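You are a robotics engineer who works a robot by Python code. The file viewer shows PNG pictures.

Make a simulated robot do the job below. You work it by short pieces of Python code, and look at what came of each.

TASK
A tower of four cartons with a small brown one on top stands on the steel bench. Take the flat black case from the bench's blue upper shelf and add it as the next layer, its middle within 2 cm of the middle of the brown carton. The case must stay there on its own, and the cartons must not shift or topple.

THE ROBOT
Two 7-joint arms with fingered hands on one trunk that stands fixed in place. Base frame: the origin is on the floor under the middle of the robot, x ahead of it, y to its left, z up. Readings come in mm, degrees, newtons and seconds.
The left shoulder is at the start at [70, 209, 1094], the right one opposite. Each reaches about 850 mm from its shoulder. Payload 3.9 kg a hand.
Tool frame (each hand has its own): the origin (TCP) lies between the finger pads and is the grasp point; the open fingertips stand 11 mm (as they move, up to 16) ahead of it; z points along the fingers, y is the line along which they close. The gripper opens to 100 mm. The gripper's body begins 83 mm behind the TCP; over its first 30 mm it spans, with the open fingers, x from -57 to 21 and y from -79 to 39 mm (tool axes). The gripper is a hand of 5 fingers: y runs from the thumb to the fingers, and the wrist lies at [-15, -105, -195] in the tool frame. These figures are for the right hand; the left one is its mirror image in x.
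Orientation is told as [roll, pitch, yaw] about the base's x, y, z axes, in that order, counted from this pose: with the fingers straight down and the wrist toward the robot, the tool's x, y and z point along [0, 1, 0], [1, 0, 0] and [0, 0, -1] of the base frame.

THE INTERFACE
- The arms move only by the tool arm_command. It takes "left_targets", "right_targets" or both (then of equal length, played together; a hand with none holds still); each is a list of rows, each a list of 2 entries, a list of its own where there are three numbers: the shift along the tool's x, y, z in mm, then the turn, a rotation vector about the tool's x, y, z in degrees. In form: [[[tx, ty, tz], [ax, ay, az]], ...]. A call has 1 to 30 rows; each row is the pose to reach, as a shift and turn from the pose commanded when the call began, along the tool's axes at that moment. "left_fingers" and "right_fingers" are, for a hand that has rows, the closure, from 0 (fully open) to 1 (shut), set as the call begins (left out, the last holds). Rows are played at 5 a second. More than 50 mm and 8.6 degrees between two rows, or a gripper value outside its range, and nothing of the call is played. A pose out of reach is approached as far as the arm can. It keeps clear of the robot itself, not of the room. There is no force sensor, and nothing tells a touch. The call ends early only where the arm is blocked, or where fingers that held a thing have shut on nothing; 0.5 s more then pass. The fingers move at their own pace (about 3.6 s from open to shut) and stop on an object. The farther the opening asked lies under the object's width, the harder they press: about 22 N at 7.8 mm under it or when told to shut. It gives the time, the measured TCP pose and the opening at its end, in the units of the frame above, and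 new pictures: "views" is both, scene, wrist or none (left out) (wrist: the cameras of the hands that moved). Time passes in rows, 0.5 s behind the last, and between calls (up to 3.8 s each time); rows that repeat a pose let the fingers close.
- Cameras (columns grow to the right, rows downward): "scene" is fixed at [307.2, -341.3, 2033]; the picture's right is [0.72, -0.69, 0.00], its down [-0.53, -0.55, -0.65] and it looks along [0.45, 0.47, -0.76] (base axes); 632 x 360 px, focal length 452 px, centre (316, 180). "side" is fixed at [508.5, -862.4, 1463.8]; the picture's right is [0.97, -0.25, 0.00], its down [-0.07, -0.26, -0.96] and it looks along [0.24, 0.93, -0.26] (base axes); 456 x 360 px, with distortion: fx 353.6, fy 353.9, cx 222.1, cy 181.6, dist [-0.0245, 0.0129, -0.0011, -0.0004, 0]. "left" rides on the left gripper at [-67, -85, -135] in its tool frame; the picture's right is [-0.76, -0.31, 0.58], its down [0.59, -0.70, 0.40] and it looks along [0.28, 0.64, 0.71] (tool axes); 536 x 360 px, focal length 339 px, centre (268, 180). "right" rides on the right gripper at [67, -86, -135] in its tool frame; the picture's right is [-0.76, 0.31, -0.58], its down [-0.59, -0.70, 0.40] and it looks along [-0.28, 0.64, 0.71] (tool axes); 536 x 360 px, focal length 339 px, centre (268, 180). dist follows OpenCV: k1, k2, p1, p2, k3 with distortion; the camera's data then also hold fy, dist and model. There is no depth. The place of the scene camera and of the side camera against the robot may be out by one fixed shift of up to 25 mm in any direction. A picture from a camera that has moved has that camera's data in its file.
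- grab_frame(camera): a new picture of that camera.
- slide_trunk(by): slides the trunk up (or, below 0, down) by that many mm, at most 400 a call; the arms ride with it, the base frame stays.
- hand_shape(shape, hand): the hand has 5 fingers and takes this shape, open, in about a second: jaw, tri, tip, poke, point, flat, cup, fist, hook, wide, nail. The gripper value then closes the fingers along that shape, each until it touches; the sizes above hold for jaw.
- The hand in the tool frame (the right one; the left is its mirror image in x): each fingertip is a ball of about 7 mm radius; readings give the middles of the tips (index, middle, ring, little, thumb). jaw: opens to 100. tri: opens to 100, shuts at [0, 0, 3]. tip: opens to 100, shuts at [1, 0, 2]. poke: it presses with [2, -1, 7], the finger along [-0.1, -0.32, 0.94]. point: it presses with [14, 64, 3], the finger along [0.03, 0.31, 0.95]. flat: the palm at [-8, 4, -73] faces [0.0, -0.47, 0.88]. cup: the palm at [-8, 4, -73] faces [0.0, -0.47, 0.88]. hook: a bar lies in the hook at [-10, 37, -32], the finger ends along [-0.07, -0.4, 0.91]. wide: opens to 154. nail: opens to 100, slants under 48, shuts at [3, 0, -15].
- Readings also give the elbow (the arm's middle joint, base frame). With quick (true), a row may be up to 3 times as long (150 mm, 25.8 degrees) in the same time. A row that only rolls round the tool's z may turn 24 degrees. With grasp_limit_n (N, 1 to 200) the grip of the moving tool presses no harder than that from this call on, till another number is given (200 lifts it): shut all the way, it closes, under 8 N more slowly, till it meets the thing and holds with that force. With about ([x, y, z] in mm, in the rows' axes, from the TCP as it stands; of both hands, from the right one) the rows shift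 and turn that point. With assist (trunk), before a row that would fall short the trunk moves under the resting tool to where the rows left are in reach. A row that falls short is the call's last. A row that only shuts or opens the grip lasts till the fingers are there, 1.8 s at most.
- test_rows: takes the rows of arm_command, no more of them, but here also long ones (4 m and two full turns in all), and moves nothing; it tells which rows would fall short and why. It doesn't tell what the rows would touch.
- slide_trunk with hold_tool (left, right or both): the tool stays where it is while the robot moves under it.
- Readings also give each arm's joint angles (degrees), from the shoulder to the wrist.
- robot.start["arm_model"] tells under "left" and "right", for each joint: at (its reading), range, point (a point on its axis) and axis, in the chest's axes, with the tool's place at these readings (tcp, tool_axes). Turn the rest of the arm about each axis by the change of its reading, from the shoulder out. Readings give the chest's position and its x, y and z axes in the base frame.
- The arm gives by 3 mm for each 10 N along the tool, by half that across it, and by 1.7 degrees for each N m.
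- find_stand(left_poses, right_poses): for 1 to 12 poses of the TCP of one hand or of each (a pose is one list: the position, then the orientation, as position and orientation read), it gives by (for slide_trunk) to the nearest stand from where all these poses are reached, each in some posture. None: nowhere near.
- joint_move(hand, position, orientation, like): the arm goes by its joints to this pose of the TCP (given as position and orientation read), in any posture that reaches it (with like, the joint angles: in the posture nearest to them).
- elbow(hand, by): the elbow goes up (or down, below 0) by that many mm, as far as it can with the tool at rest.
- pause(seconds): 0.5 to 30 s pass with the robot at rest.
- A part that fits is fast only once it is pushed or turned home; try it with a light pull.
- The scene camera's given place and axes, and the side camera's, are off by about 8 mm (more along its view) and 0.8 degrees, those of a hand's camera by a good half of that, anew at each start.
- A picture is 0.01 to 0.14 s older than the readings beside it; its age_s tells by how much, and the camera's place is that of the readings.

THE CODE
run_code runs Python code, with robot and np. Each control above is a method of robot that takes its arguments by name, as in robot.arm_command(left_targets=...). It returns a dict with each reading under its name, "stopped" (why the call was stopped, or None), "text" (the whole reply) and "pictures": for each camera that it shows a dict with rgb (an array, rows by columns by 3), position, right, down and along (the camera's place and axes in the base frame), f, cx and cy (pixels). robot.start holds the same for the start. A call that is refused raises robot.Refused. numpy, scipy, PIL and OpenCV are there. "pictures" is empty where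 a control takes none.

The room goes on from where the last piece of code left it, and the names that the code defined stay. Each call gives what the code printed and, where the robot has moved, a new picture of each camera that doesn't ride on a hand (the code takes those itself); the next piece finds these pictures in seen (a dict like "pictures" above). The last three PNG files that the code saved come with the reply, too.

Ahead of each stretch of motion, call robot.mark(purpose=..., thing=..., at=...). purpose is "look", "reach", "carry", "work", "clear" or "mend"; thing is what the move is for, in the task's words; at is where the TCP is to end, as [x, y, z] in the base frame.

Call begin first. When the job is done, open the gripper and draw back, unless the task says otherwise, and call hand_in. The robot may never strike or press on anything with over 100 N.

Request:
begin()

```text
The code runs in /workdir/runs/start0.
t: 0.0
left_position: [391.3, 183.7, 1477.9]
left_orientation: [-0.1, -0.2, -0.1]
left_opening: 100.0
left_shape: jaw
left_fingertips: [[-6.7, 55.0, -0.5], [10.4, 56.1, 4.2], [28.5, 58.2, -0.7], [43.0, 54.9, -21.1], [1.0, -57.7, 2.0]]
left_joint angles: [168.9, 13.4, 56.5, 31.6, 11.6, -150.4, 76.7]
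left_elbow: [138.2, 252.5, 1371.5]
right_position: [432.6, -202.2, 1439.2]
right_orientation: [0.1, 0.0, 0.0]
right_opening: 100.0
right_shape: jaw
right_fingertips: [[6.6, 54.3, 0.4], [-10.8, 56.5, 4.4], [-28.5, 57.2, 0.2], [-42.5, 53.0, -21.4], [0.3, -57.7, 2.9]]
right_joint angles: [169.5, 21.5, 52.7, 46.9, -1.5, -131.5, 65.4]
right_elbow: [138.9, -294.1, 1363.6]
trunk travel left (down, up): [-735.0, 105.0]
chest position: [-0.4, 0.8, 1093.2]
chest axes: [[1.0, 0.0, 0.0], [0.0, 1.0, 0.0], [0.0, 0.0, 1.0]]
at 0 s; pictures: scene, side
```

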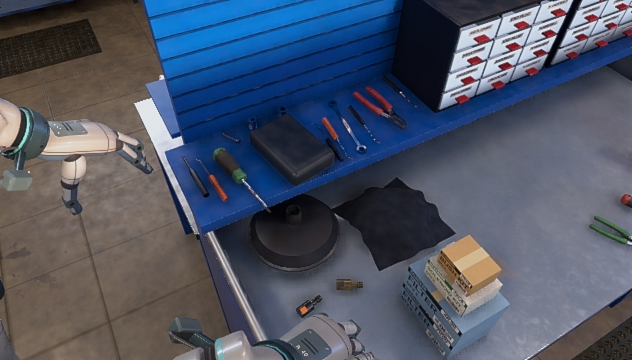

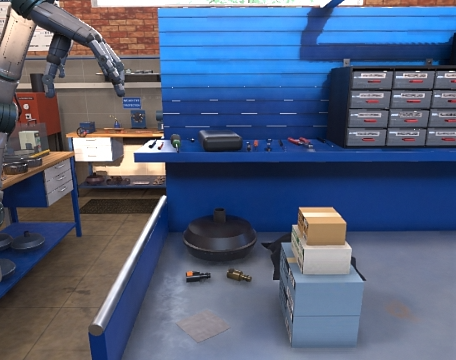

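```python
from PIL import Image
import cv2, json
print(robot.start.keys())
for k,v in robot.start.items():
    if k not in('pictures','text'): print(k,v)
P=robot.start['pictures']
for k,v in P.items():
    print(k,{a:b for a,b in v.items() if a!='rgb'})
def up(img,name,box=None,s=3):
    im=Image.fromarray(img.astype(np.uint8))
    if box: im=im.crop(box)
    im=im.resize((int(im.width*s),int(im.height*s)),Image.BICUBIC); im.save(name)
up(P['scene']['rgb'],'a.png',s=2.5)
up(P['side']['rgb'],'b.png',s=3)
```

```text
dict_keys(['stopped', 'text', 't', 'left_position', 'left_orientation', 'left_opening', 'left_shape', 'left_fingertips', 'left_joint angles', 'left_elbow', 'right_position', 'right_orientation', 'right_opening', 'right_shape', 'right_fingertips', 'right_joint angles', 'right_elbow', 'trunk travel left (down, up)', 'chest position', 'chest axes', 'pictures', 'arm_model'])
stopped None
t 0.0
left_position [391.3, 183.7, 1477.9]
left_orientation [-0.1, -0.2, -0.1]
left_opening 100.0
left_shape jaw
left_fingertips [[-6.7, 55.0, -0.5], [10.4, 56.1, 4.2], [28.5, 58.2, -0.7], [43.0, 54.9, -21.1], [1.0, -57.7, 2.0]]
left_joint angles [168.9, 13.4, 56.5, 31.6, 11.6, -150.4, 76.7]
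left_elbow [138.2, 252.5, 1371.5]
right_position [432.6, -202.2, 1439.2]
right_orientation [0.1, 0.0, 0.0]
right_opening 100.0
right_shape jaw
right_fingertips [[6.6, 54.3, 0.4], [-10.8, 56.5, 4.4], [-28.5, 57.2, 0.2], [-42.5, 53.0, -21.4], [0.3, -57.7, 2.9]]
right_joint angles [169.5, 21.5, 52.7, 46.9, -1.5, -131.5, 65.4]
right_elbow [138.9, -294.1, 1363.6]
trunk travel left (down, up) [-735.0, 105.0]
chest position [-0.4, 0.8, 1093.2]
chest axes [[1.0, 0.0, 0.0], [0.0, 1.0, 0.0], [0.0, 0.0, 1.0]]
arm_model {'left': {'at': [168.87, 13.35, 56.48, 31.59, 11.61, -150.43, 76.67], 'range': [[-66.0, 170.0], [-23.0, 147.0], [-147.0, 147.0], [2.0, 144.0], [-164.0, 164.0], [-164.0, 164.0], [-172.0, 172.0]], 'point': [[70.0, 139.5, 0.0], [70.0, 208.7, 0.0], [86.2, 228.7, 82.5], [141.3, 251.2, 277.5], [179.5, 250.7, 382.6], [285.7, 198.4, 578.7], [318.9, 198.4, 534.9]], 'axis': [[0.0, -1.0, 0.0], [-0.9812, 0.0, 0.1931], [-0.1879, -0.2309, -0.9547], [0.7934, 0.5373, -0.2861], [-0.4633, 0.2283, -0.8563], [-0.9735, -0.2001, -0.1107], [-0.6045, 0.0004, 0.7966]], 'slides': [False, False, False, False, False, False, False], 'tcp': [391.5, 183.3, 384.1], 'tool_axes': [[-0.0004, 1.0, -0.0008], [1.0, 0.0004, 0.0033], [0.0033, -0.0008, -1.0]]}, 'right': {'at': [169.47, 21.52, 52.7, 46.87, -1.52, -131.49, 65.37], 'range': [[-66.0, 170.0], [-23.0, 147.0], [-147.0, 147.0], [2.0, 144.0], [-164.0, 164.0], [-164.0, 164.0], [-172.0, 172.0]], 'point': [[70.0, -139.5, 0.0], [70.0, -208.7, 0.0], [84.7, -240.5, 79.1], [138.2, -292.5, 268.8], [192.3, -284.2, 366.3], [327.4, -218.0, 539.0], [360.5, -218.0, 495.1]], 'axis': [[0.0, -1.0, 0.0], [0.9832, 0.0, -0.1826], [0.1699, -0.3668, 0.9146], [-0.7415, 0.5637, 0.3638], [0.5898, 0.2893, 0.7539], [0.9296, -0.361, 0.0747], [0.6023, 0.0, -0.7983]], 'slides':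 [False, False, False, False, False, False, False], 'tcp': [432.7, -202.9, 344.1], 'tool_axes': [[0.0002, 1.0, 0.0002], [1.0, -0.0002, 0.0006], [0.0005, 0.0002, -1.0]]}}
scene {'position': array([ 307.2, -341.3, 2033. ]), 'right': array([ 0.7215, -0.6924,  0.    ]), 'down': array([-0.5276, -0.5498, -0.6476]), 'along': array([ 0.4484,  0.4673, -0.762 ]), 'f': 452.5, 'cx': 316.0, 'cy': 180.0, 'age_s': 0.104}
right {'position': array([ 347.2, -137.1, 1573.3]), 'right': array([ 0.3058, -0.7569,  0.5775]), 'down': array([-0.7024, -0.5889, -0.3998]), 'along': array([ 0.6427, -0.2834, -0.7118]), 'f': 338.8, 'cx': 268.0, 'cy': 180.0, 'age_s': 0.049}
left {'position': array([ 305.1,  117.2, 1611.9]), 'right': array([-0.3051, -0.7577, -0.577 ]), 'down': array([-0.703 ,  0.5879, -0.4003]), 'along': array([ 0.6425,  0.2835, -0.7119]), 'f': 338.8, 'cx': 268.0, 'cy': 180.0, 'age_s': 0.053}
side {'position': array([ 508.5, -862.4, 1463.8]), 'right': array([ 0.969 , -0.2472,  0.    ]), 'down': array([-0.0652, -0.2556, -0.9646]), 'along': array([ 0.2384,  0.9347, -0.2637]), 'f': 353.6, 'cx': 222.1, 'cy': 181.6, 'fy': 353.9, 'dist': array([-0.0245,  0.0129, -0.0011, -0.0004,  0.    ]), 'model': 'radial', 'age_s': 0.064}
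at 0 s; pictures: a.png, b.png
```

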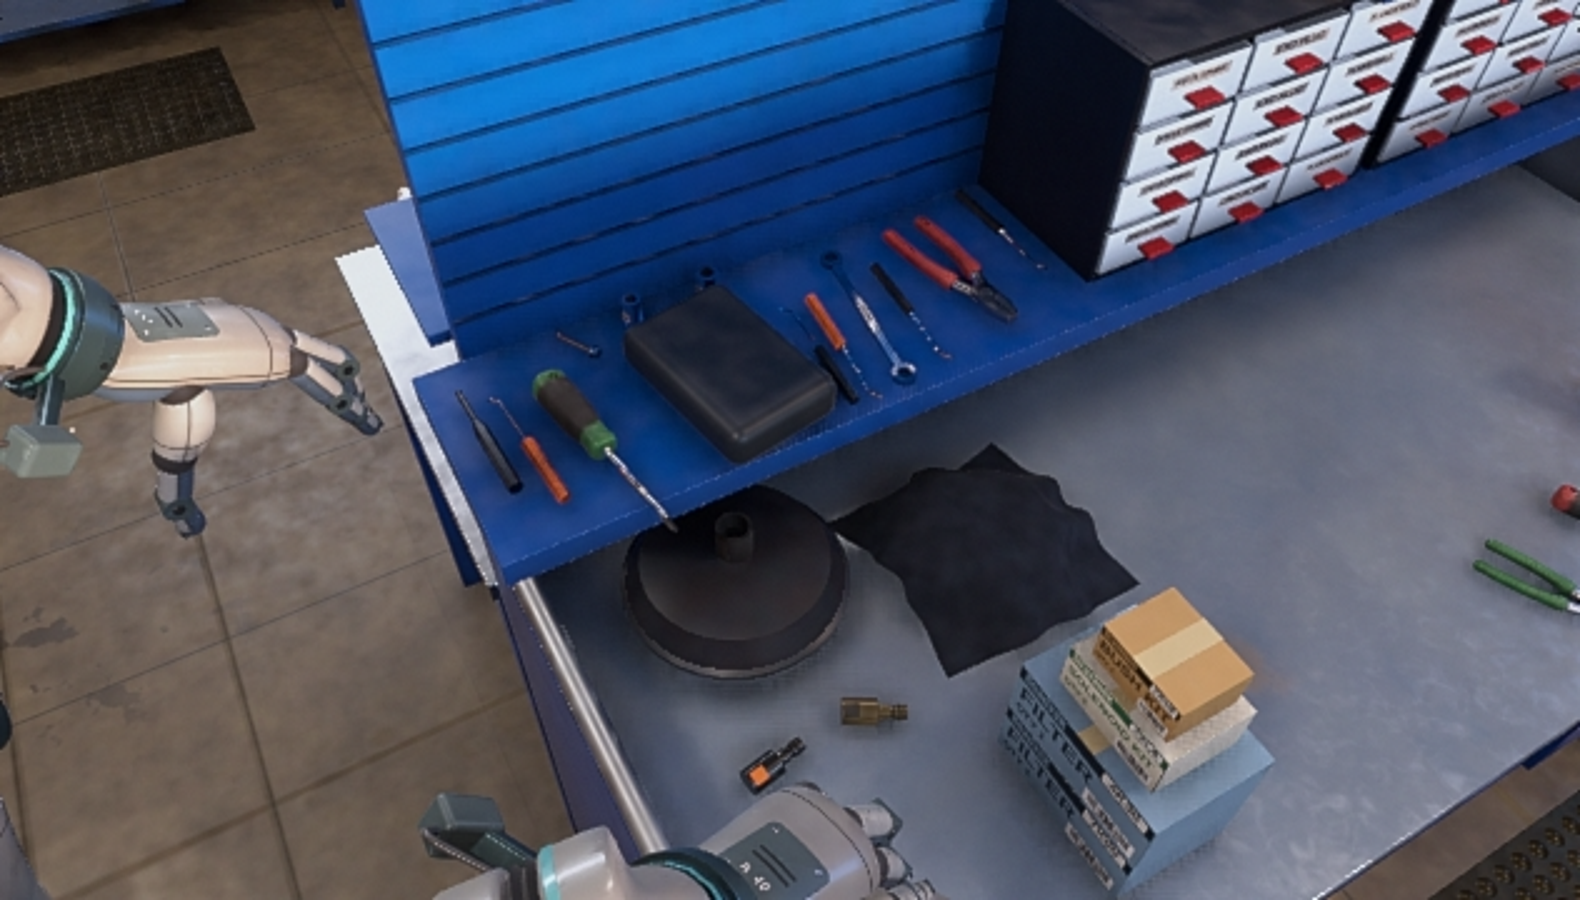

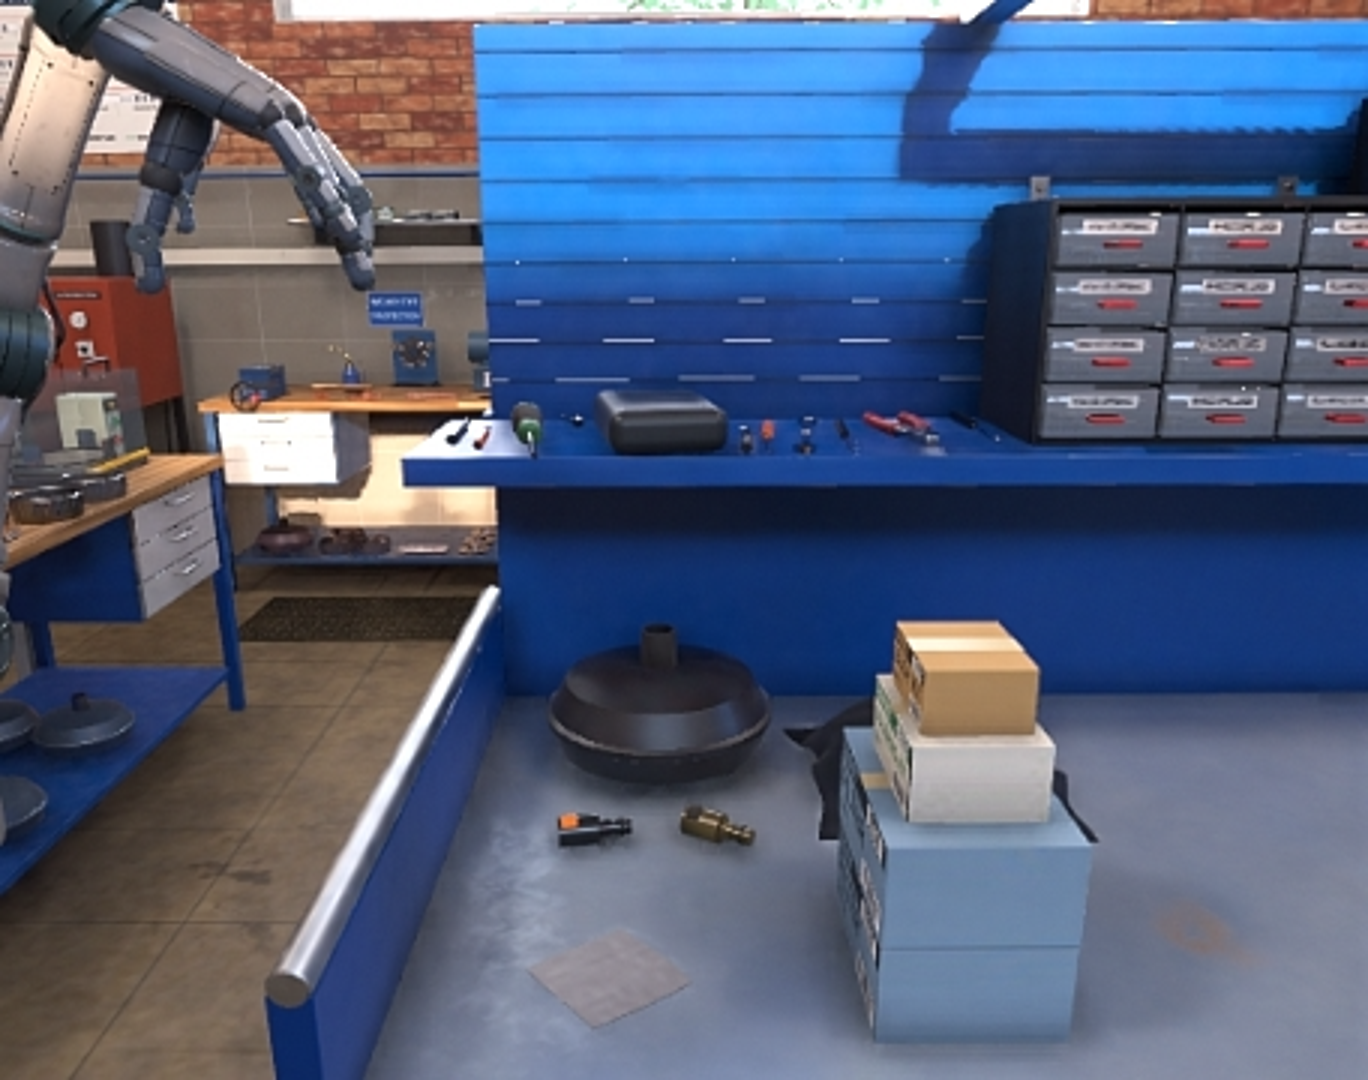

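```python
up(P['left']['rgb'],'a.png',s=2.5)
up(P['right']['rgb'],'b.png',s=2.5)
```

```text
at 0 s; pictures: a.png, b.png
```

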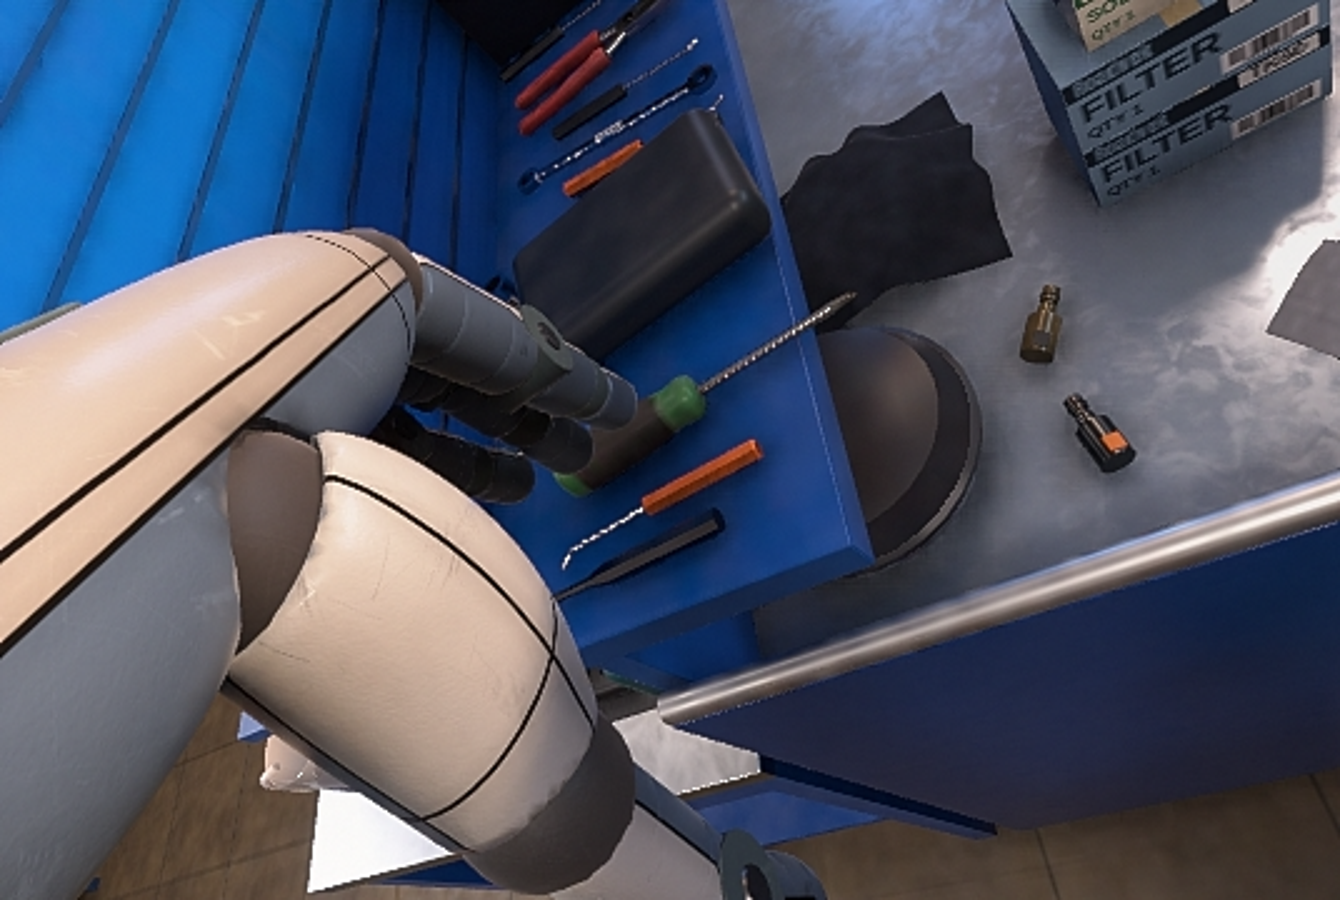

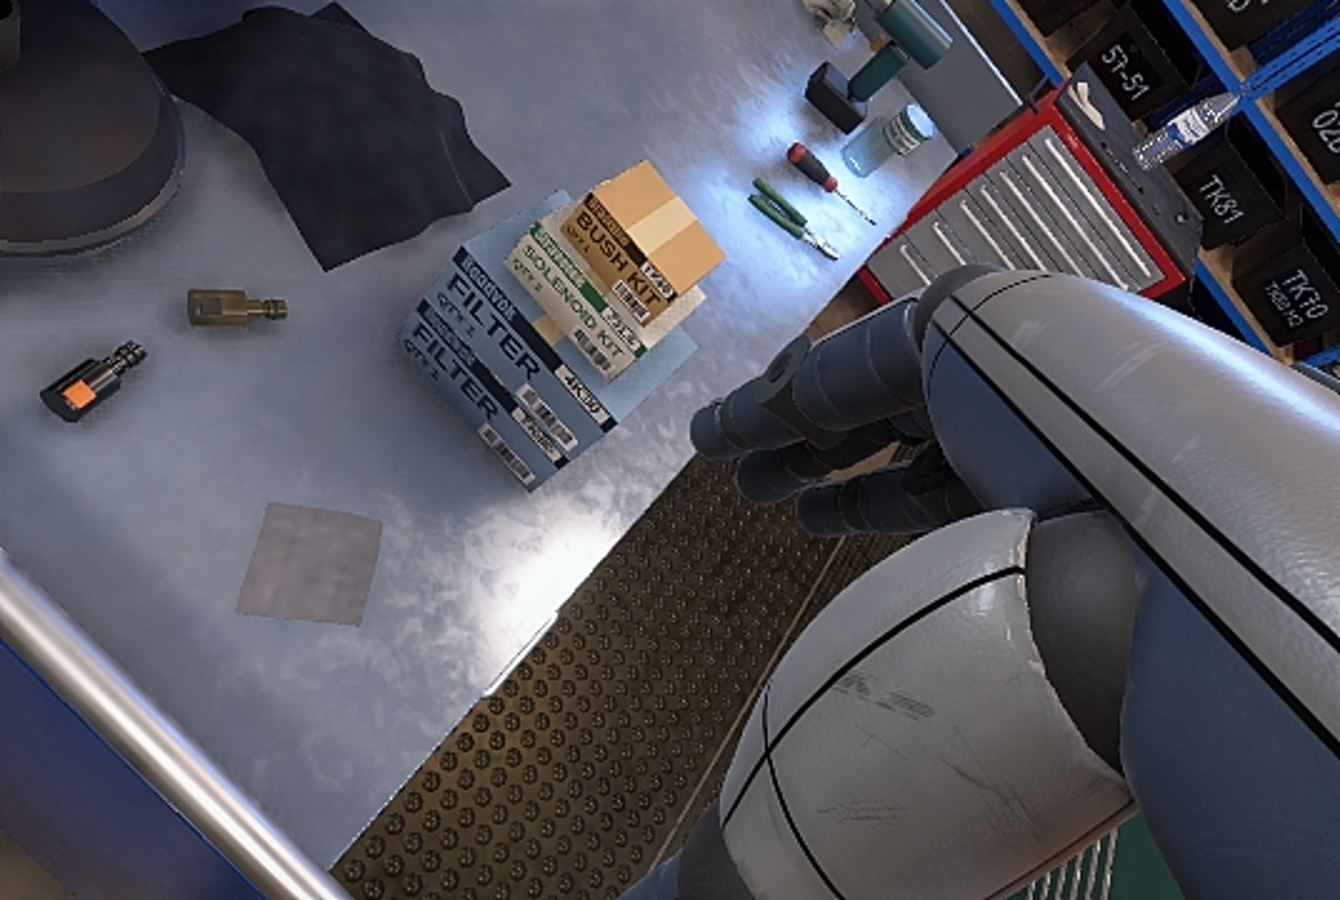

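```python
def avg(cam,n=6):
    L=[]
    for i in range(n):
        r=robot.grab_frame(camera=cam)
        p=r['pictures'][cam]; L.append(p['rgb'].astype(float))
    q=dict(p); q['rgb']=np.mean(L,0); return q
A={c:avg(c) for c in ['scene','side','left','right']}
for k,v in A.items():
    print(k,{a:b for a,b in v.items() if a!='rgb'})
from PIL import ImageDraw
def crop(p,name,box,s=8,gamma=1.0,pts=None,step=10,lines=None):
    img=(255*(np.clip(p['rgb'],0,255)/255.)**gamma).astype(np.uint8)
    im=Image.fromarray(img).crop(box)
    im=im.resize((int(im.width*s),int(im.height*s)),Image.BICUBIC)
    d=ImageDraw.Draw(im)
    # pixel coords: continuous, pixel i covers [i,i+1]
    for x in range((box[0]//step+1)*step,box[2],step):
        d.line([((x-box[0])*s,0),((x-box[0])*s,8)],fill='yellow'); d.text(((x-box[0])*s+2,8),str(x),fill='yellow')
    for y in range((box[1]//step+1)*step,box[3],step):
        d.line([(0,(y-box[1])*s),(8,(y-box[1])*s)],fill='yellow'); d.text((10,(y-box[1])*s-4),str(y),fill='yellow')
    if pts is not None:
        for q in pts:
            x,y=(q[0]-box[0])*s,(q[1]-box[1])*s
            d.ellipse([x-3,y-3,x+3,y+3],outline='red')
    if lines is not None:
        for l in lines:
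            d.line([((q[0]-box[0])*s,(q[1]-box[1])*s) for q in l],fill='red')
    im.save(name)
crop(A['scene'],'a.png',(390,225,520,360),8)
crop(A['side'],'b.png',(260,195,390,360),7)
crop(A['right'],'c.png',(150,55,300,205),7)
```

```text
scene {'position': array([ 307.2, -341.3, 2033. ]), 'right': array([ 0.7215, -0.6924,  0.    ]), 'down': array([-0.5276, -0.5498, -0.6476]), 'along': array([ 0.4484,  0.4673, -0.762 ]), 'f': 452.5, 'cx': 316.0, 'cy': 180.0, 'age_s': 0.104}
side {'position': array([ 508.5, -862.4, 1463.8]), 'right': array([ 0.969 , -0.2472,  0.    ]), 'down': array([-0.0652, -0.2556, -0.9646]), 'along': array([ 0.2384,  0.9347, -0.2637]), 'f': 353.6, 'cx': 222.1, 'cy': 181.6, 'fy': 353.9, 'dist': array([-0.0245,  0.0129, -0.0011, -0.0004,  0.    ]), 'model': 'radial', 'age_s': 0.064}
left {'position': array([ 305.1,  117.2, 1611.9]), 'right': array([-0.3051, -0.7577, -0.577 ]), 'down': array([-0.703 ,  0.5879, -0.4003]), 'along': array([ 0.6425,  0.2835, -0.7119]), 'f': 338.8, 'cx': 268.0, 'cy': 180.0, 'age_s': 0.053}
right {'position': array([ 347.2, -137.1, 1573.3]), 'right': array([ 0.3058, -0.7569,  0.5775]), 'down': array([-0.7024, -0.5889, -0.3998]), 'along': array([ 0.6427, -0.2834, -0.7118]), 'f': 338.8, 'cx': 268.0, 'cy': 180.0, 'age_s': 0.049}
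at 0 s; pictures: a.png, b.png, c.png
```

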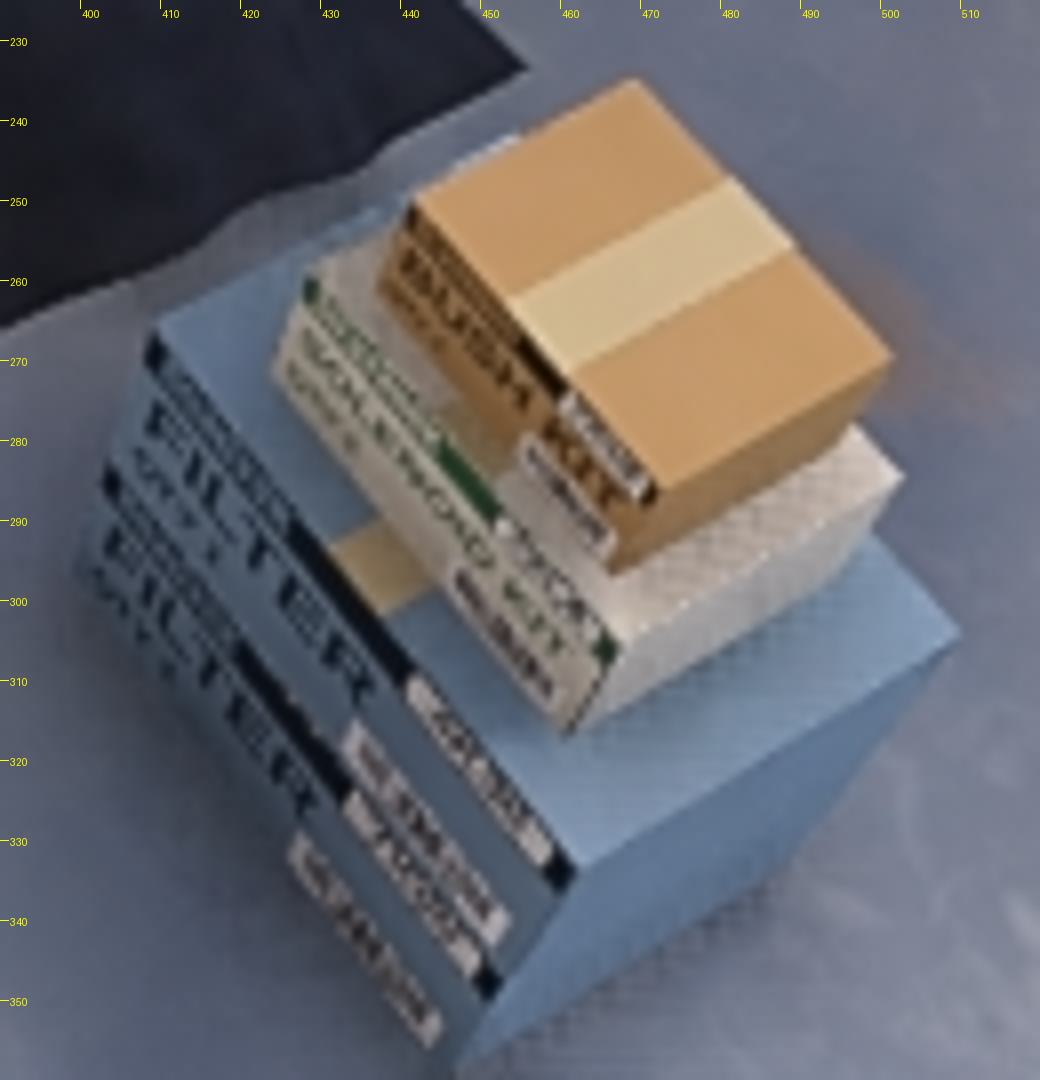

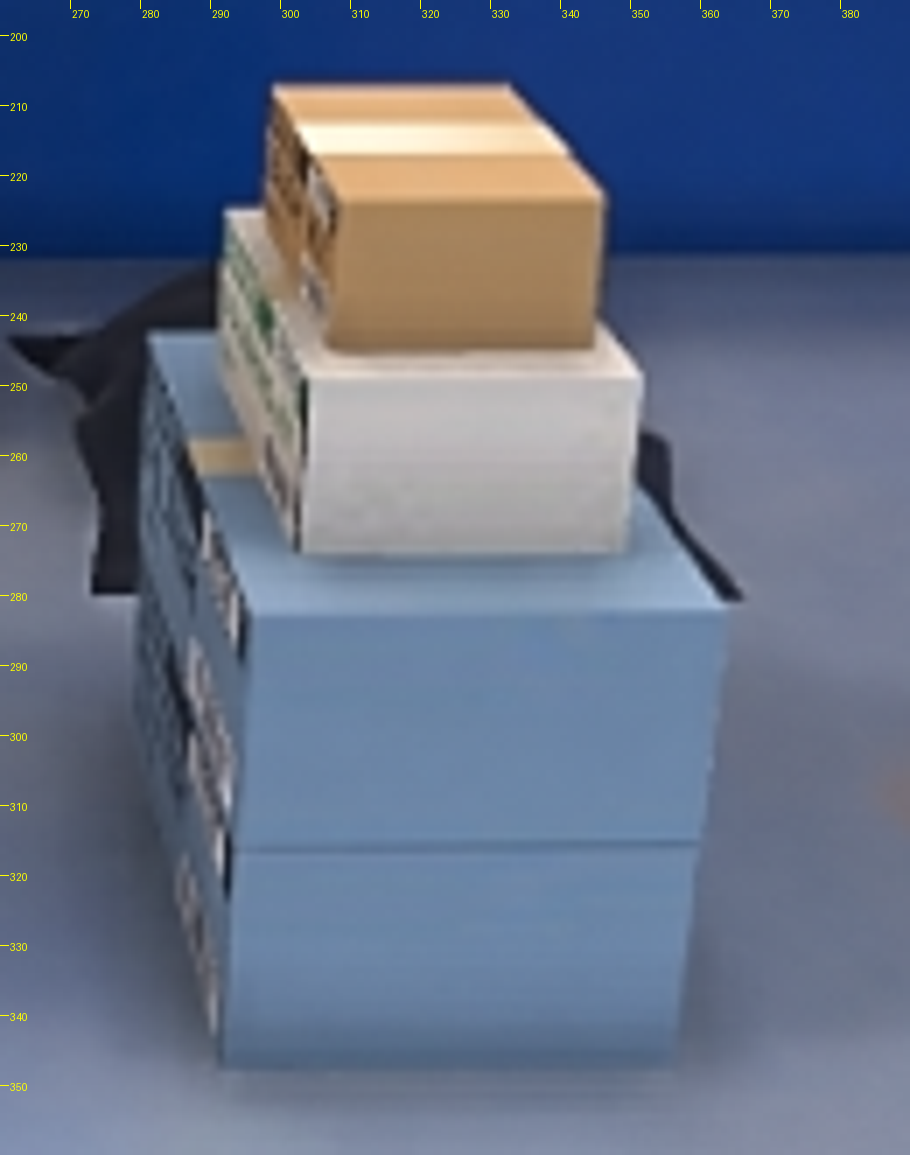

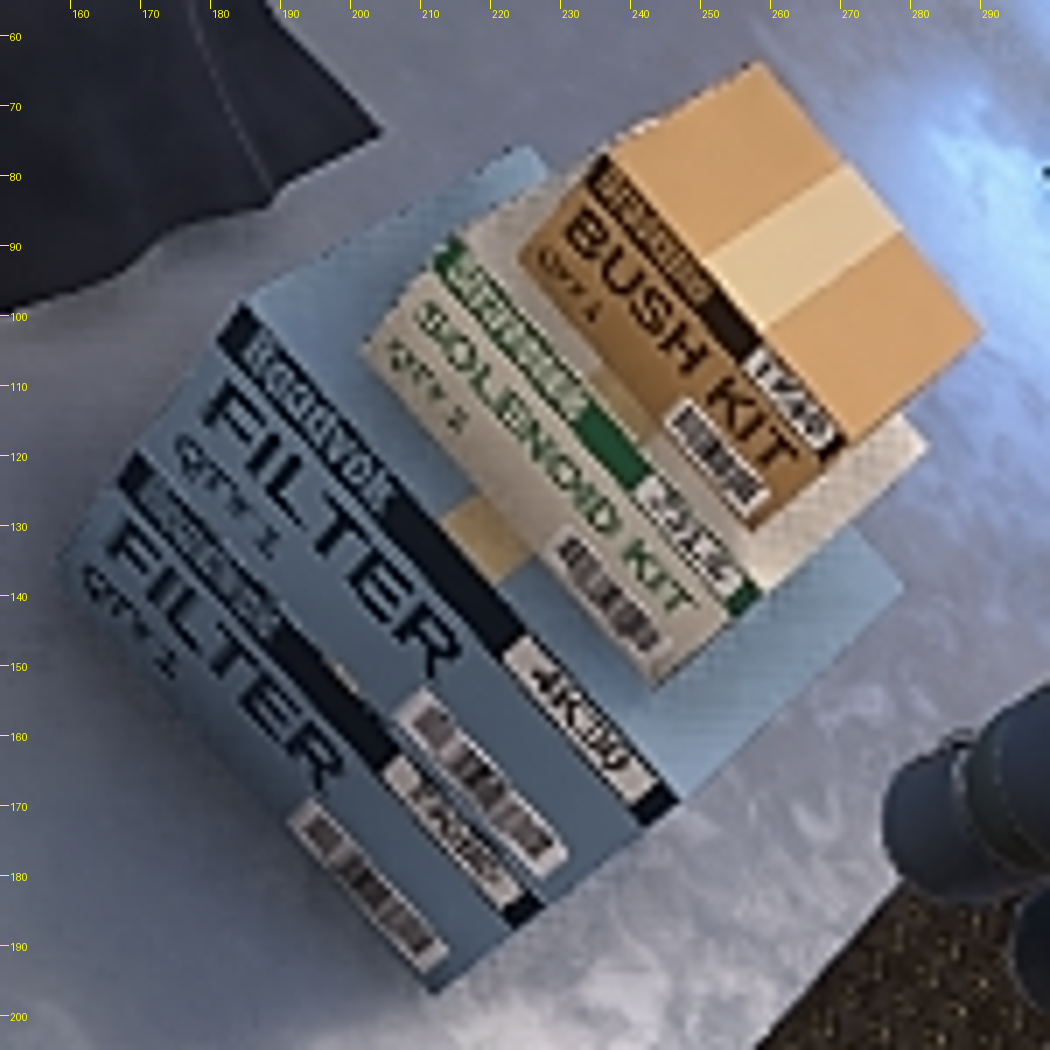

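```python
crop(A['scene'],'a.png',(155,85,385,245),6,0.7)
crop(A['side'],'b.png',(125,110,295,180),8,0.7)
crop(A['left'],'c.png',(185,10,365,250),5,0.7)
```

```text
at 0 s; pictures: a.png, b.png, c.png
```

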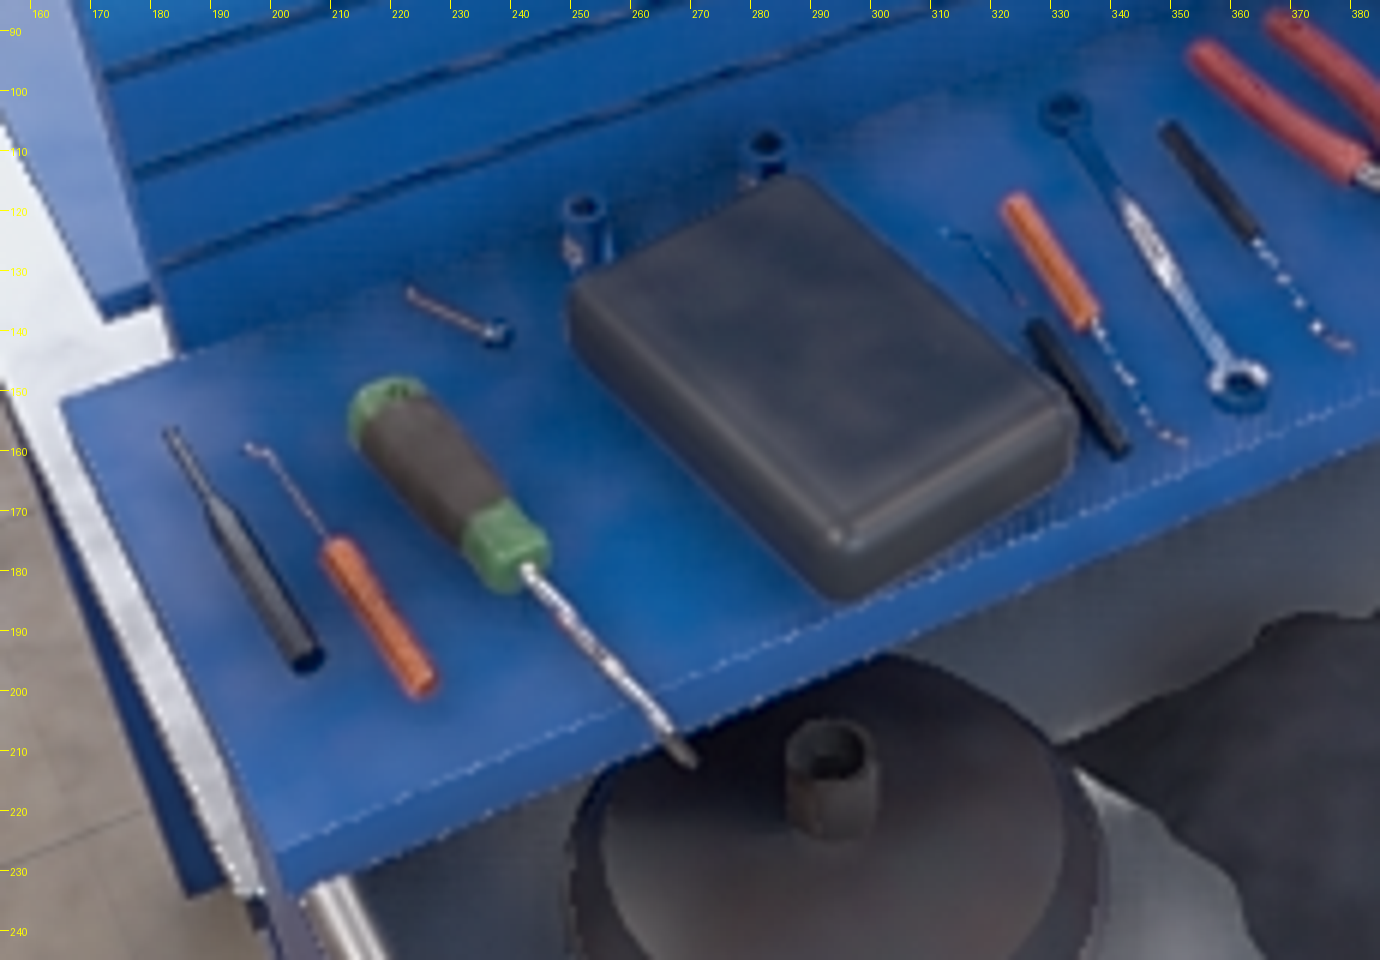

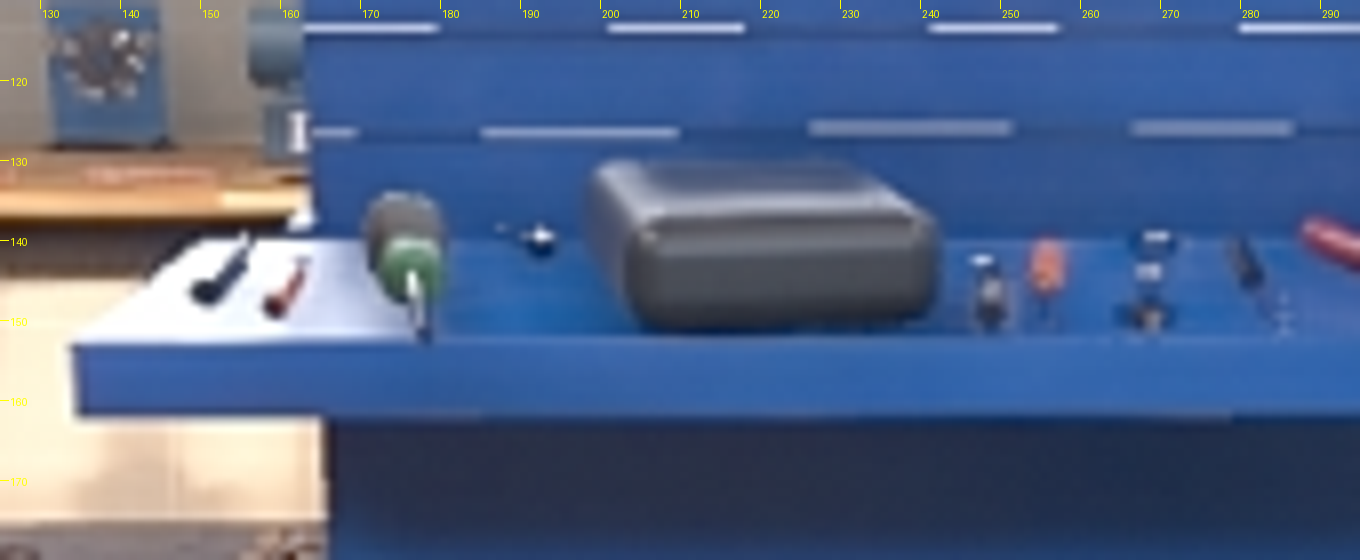

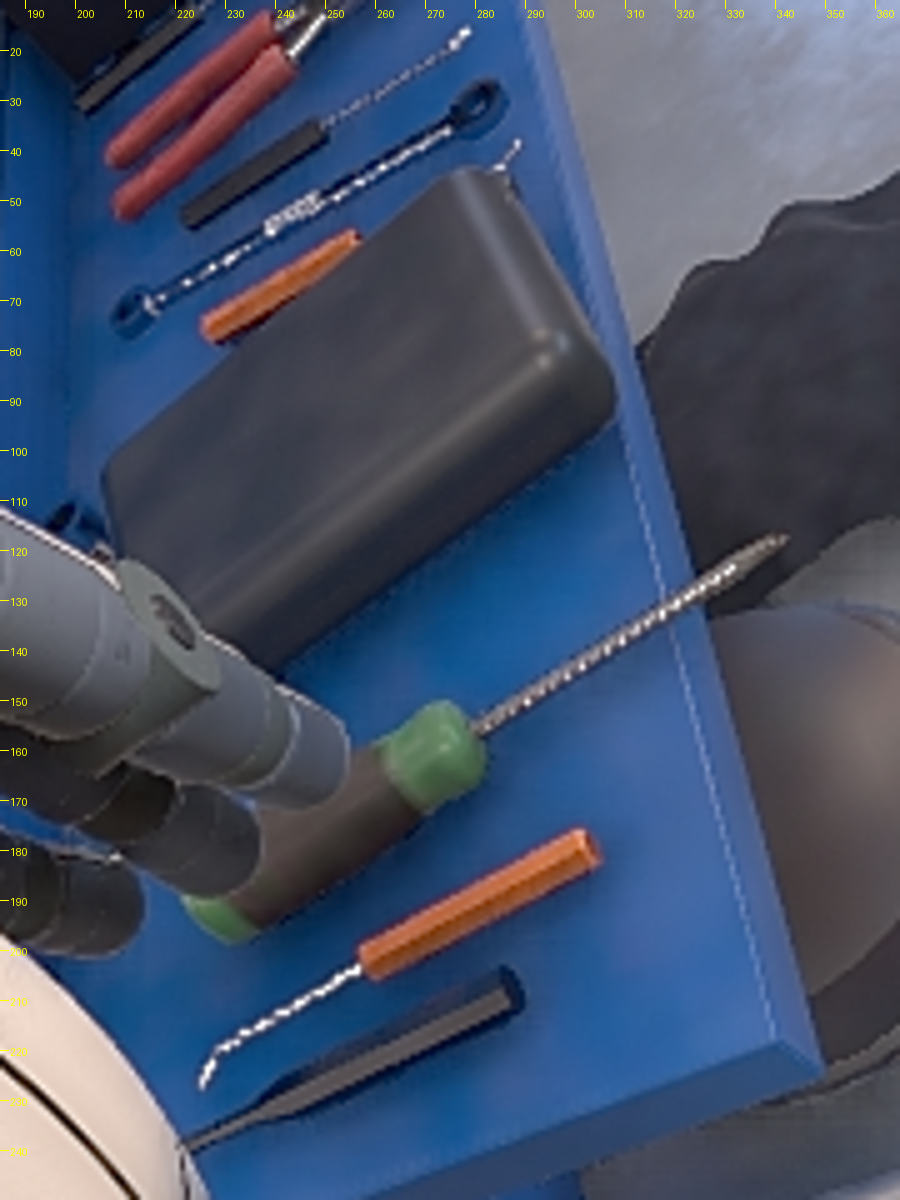

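```python
crop(A['scene'],'a.png',(40,115,170,225),8,0.7)
crop(A['side'],'b.png',(30,30,140,110),10,0.7)
crop(A['left'],'c.png',(350,0,536,200),6,0.7)
```

```text
at 0 s; pictures: a.png, b.png, c.png
```

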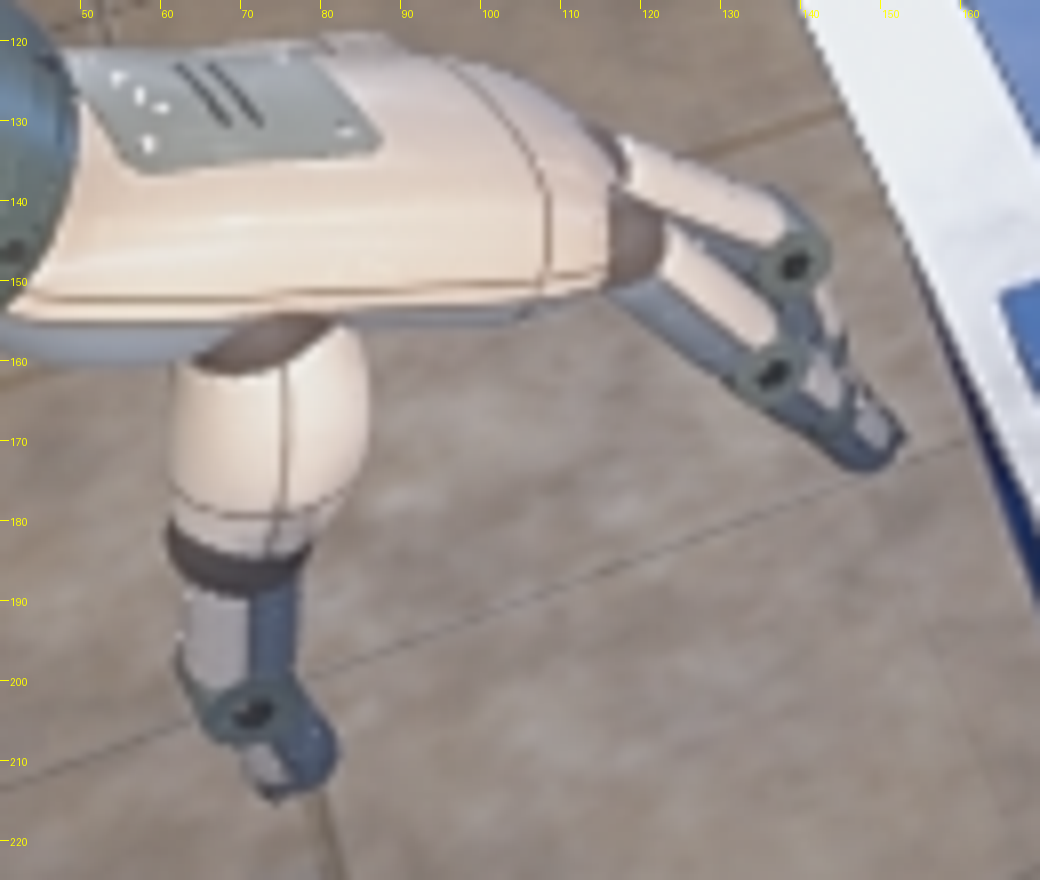

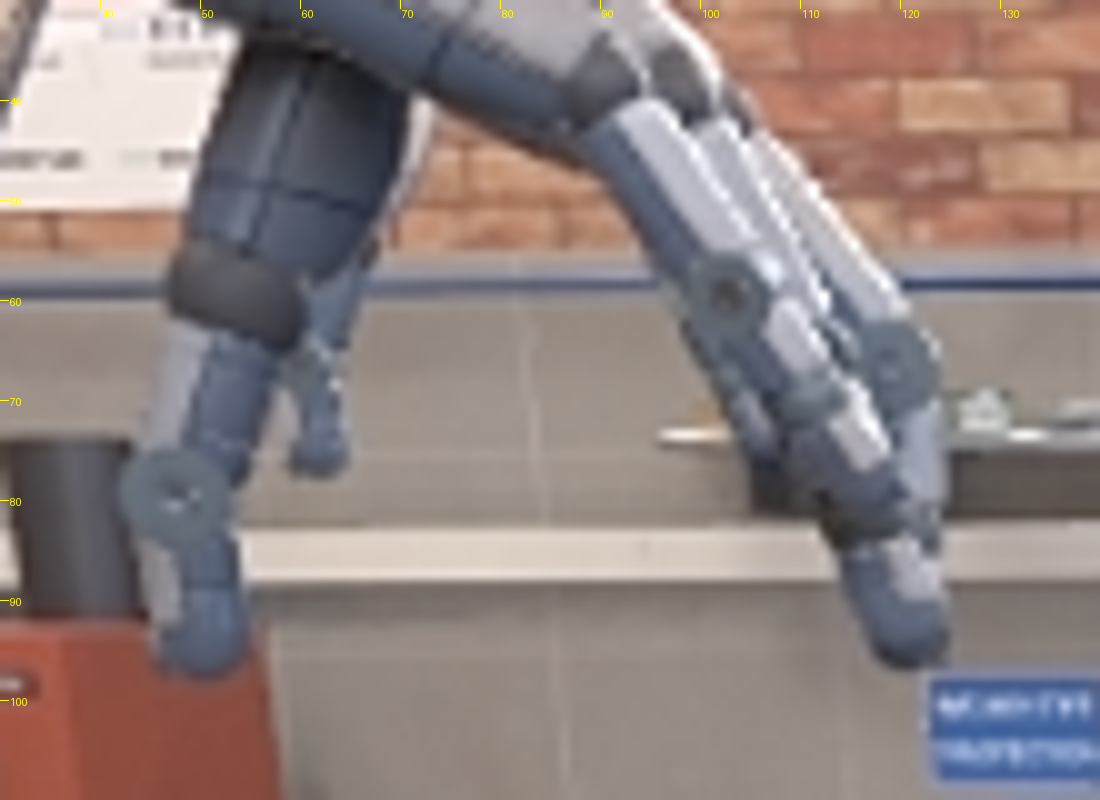

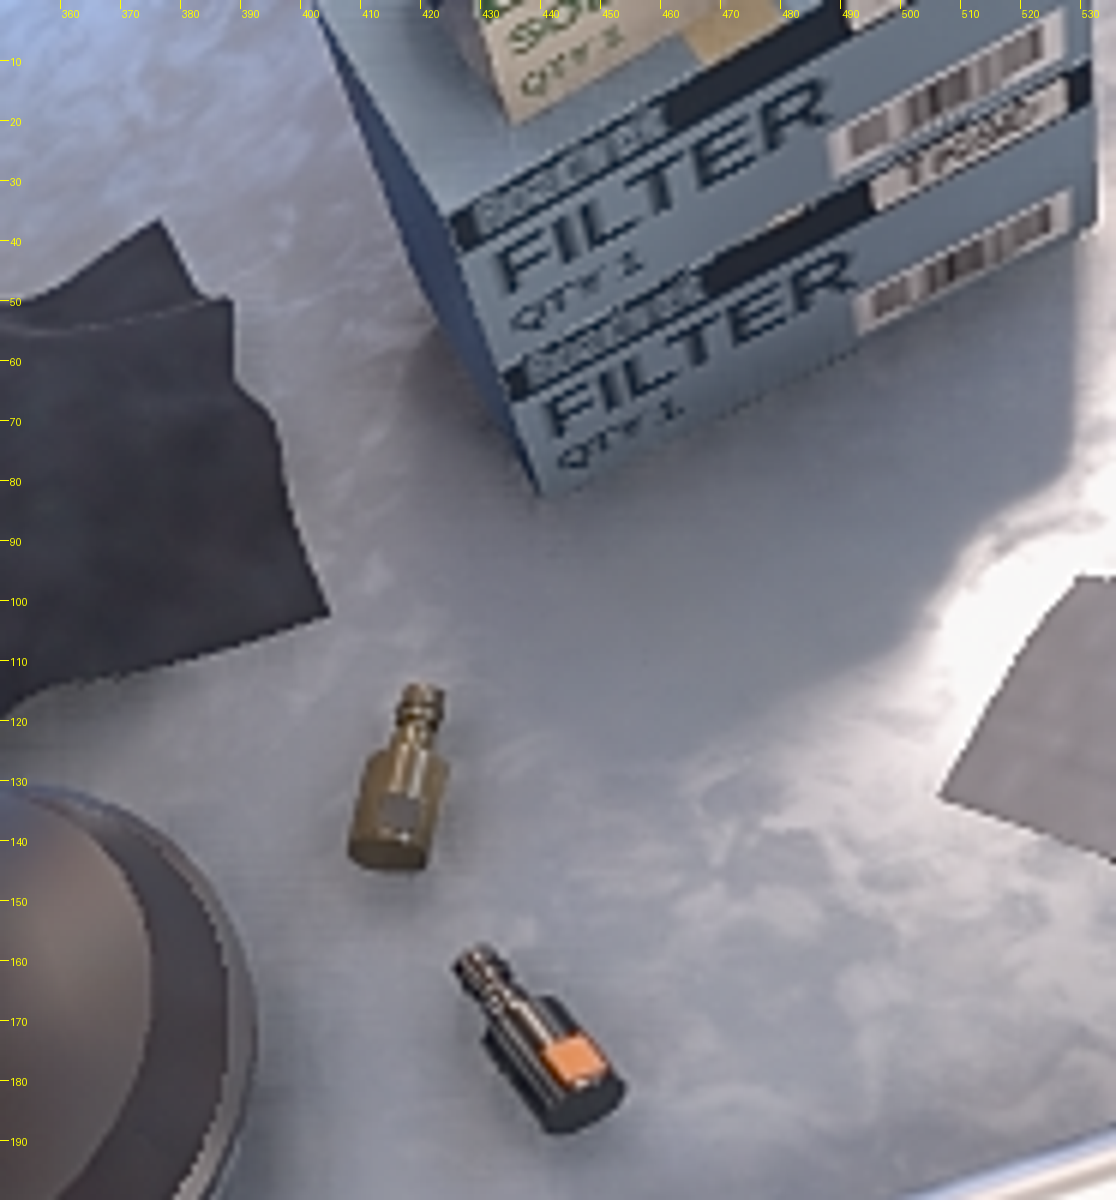

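```python
crop(A['scene'],'d.png',(280,165,470,330),6,0.7)
crop(A['side'],'e.png',(165,255,295,355),8,0.7)
crop(A['right'],'f.png',(0,0,220,260),4,0.7)
```

```text
at 0 s; pictures: d.png, e.png, f.png
```

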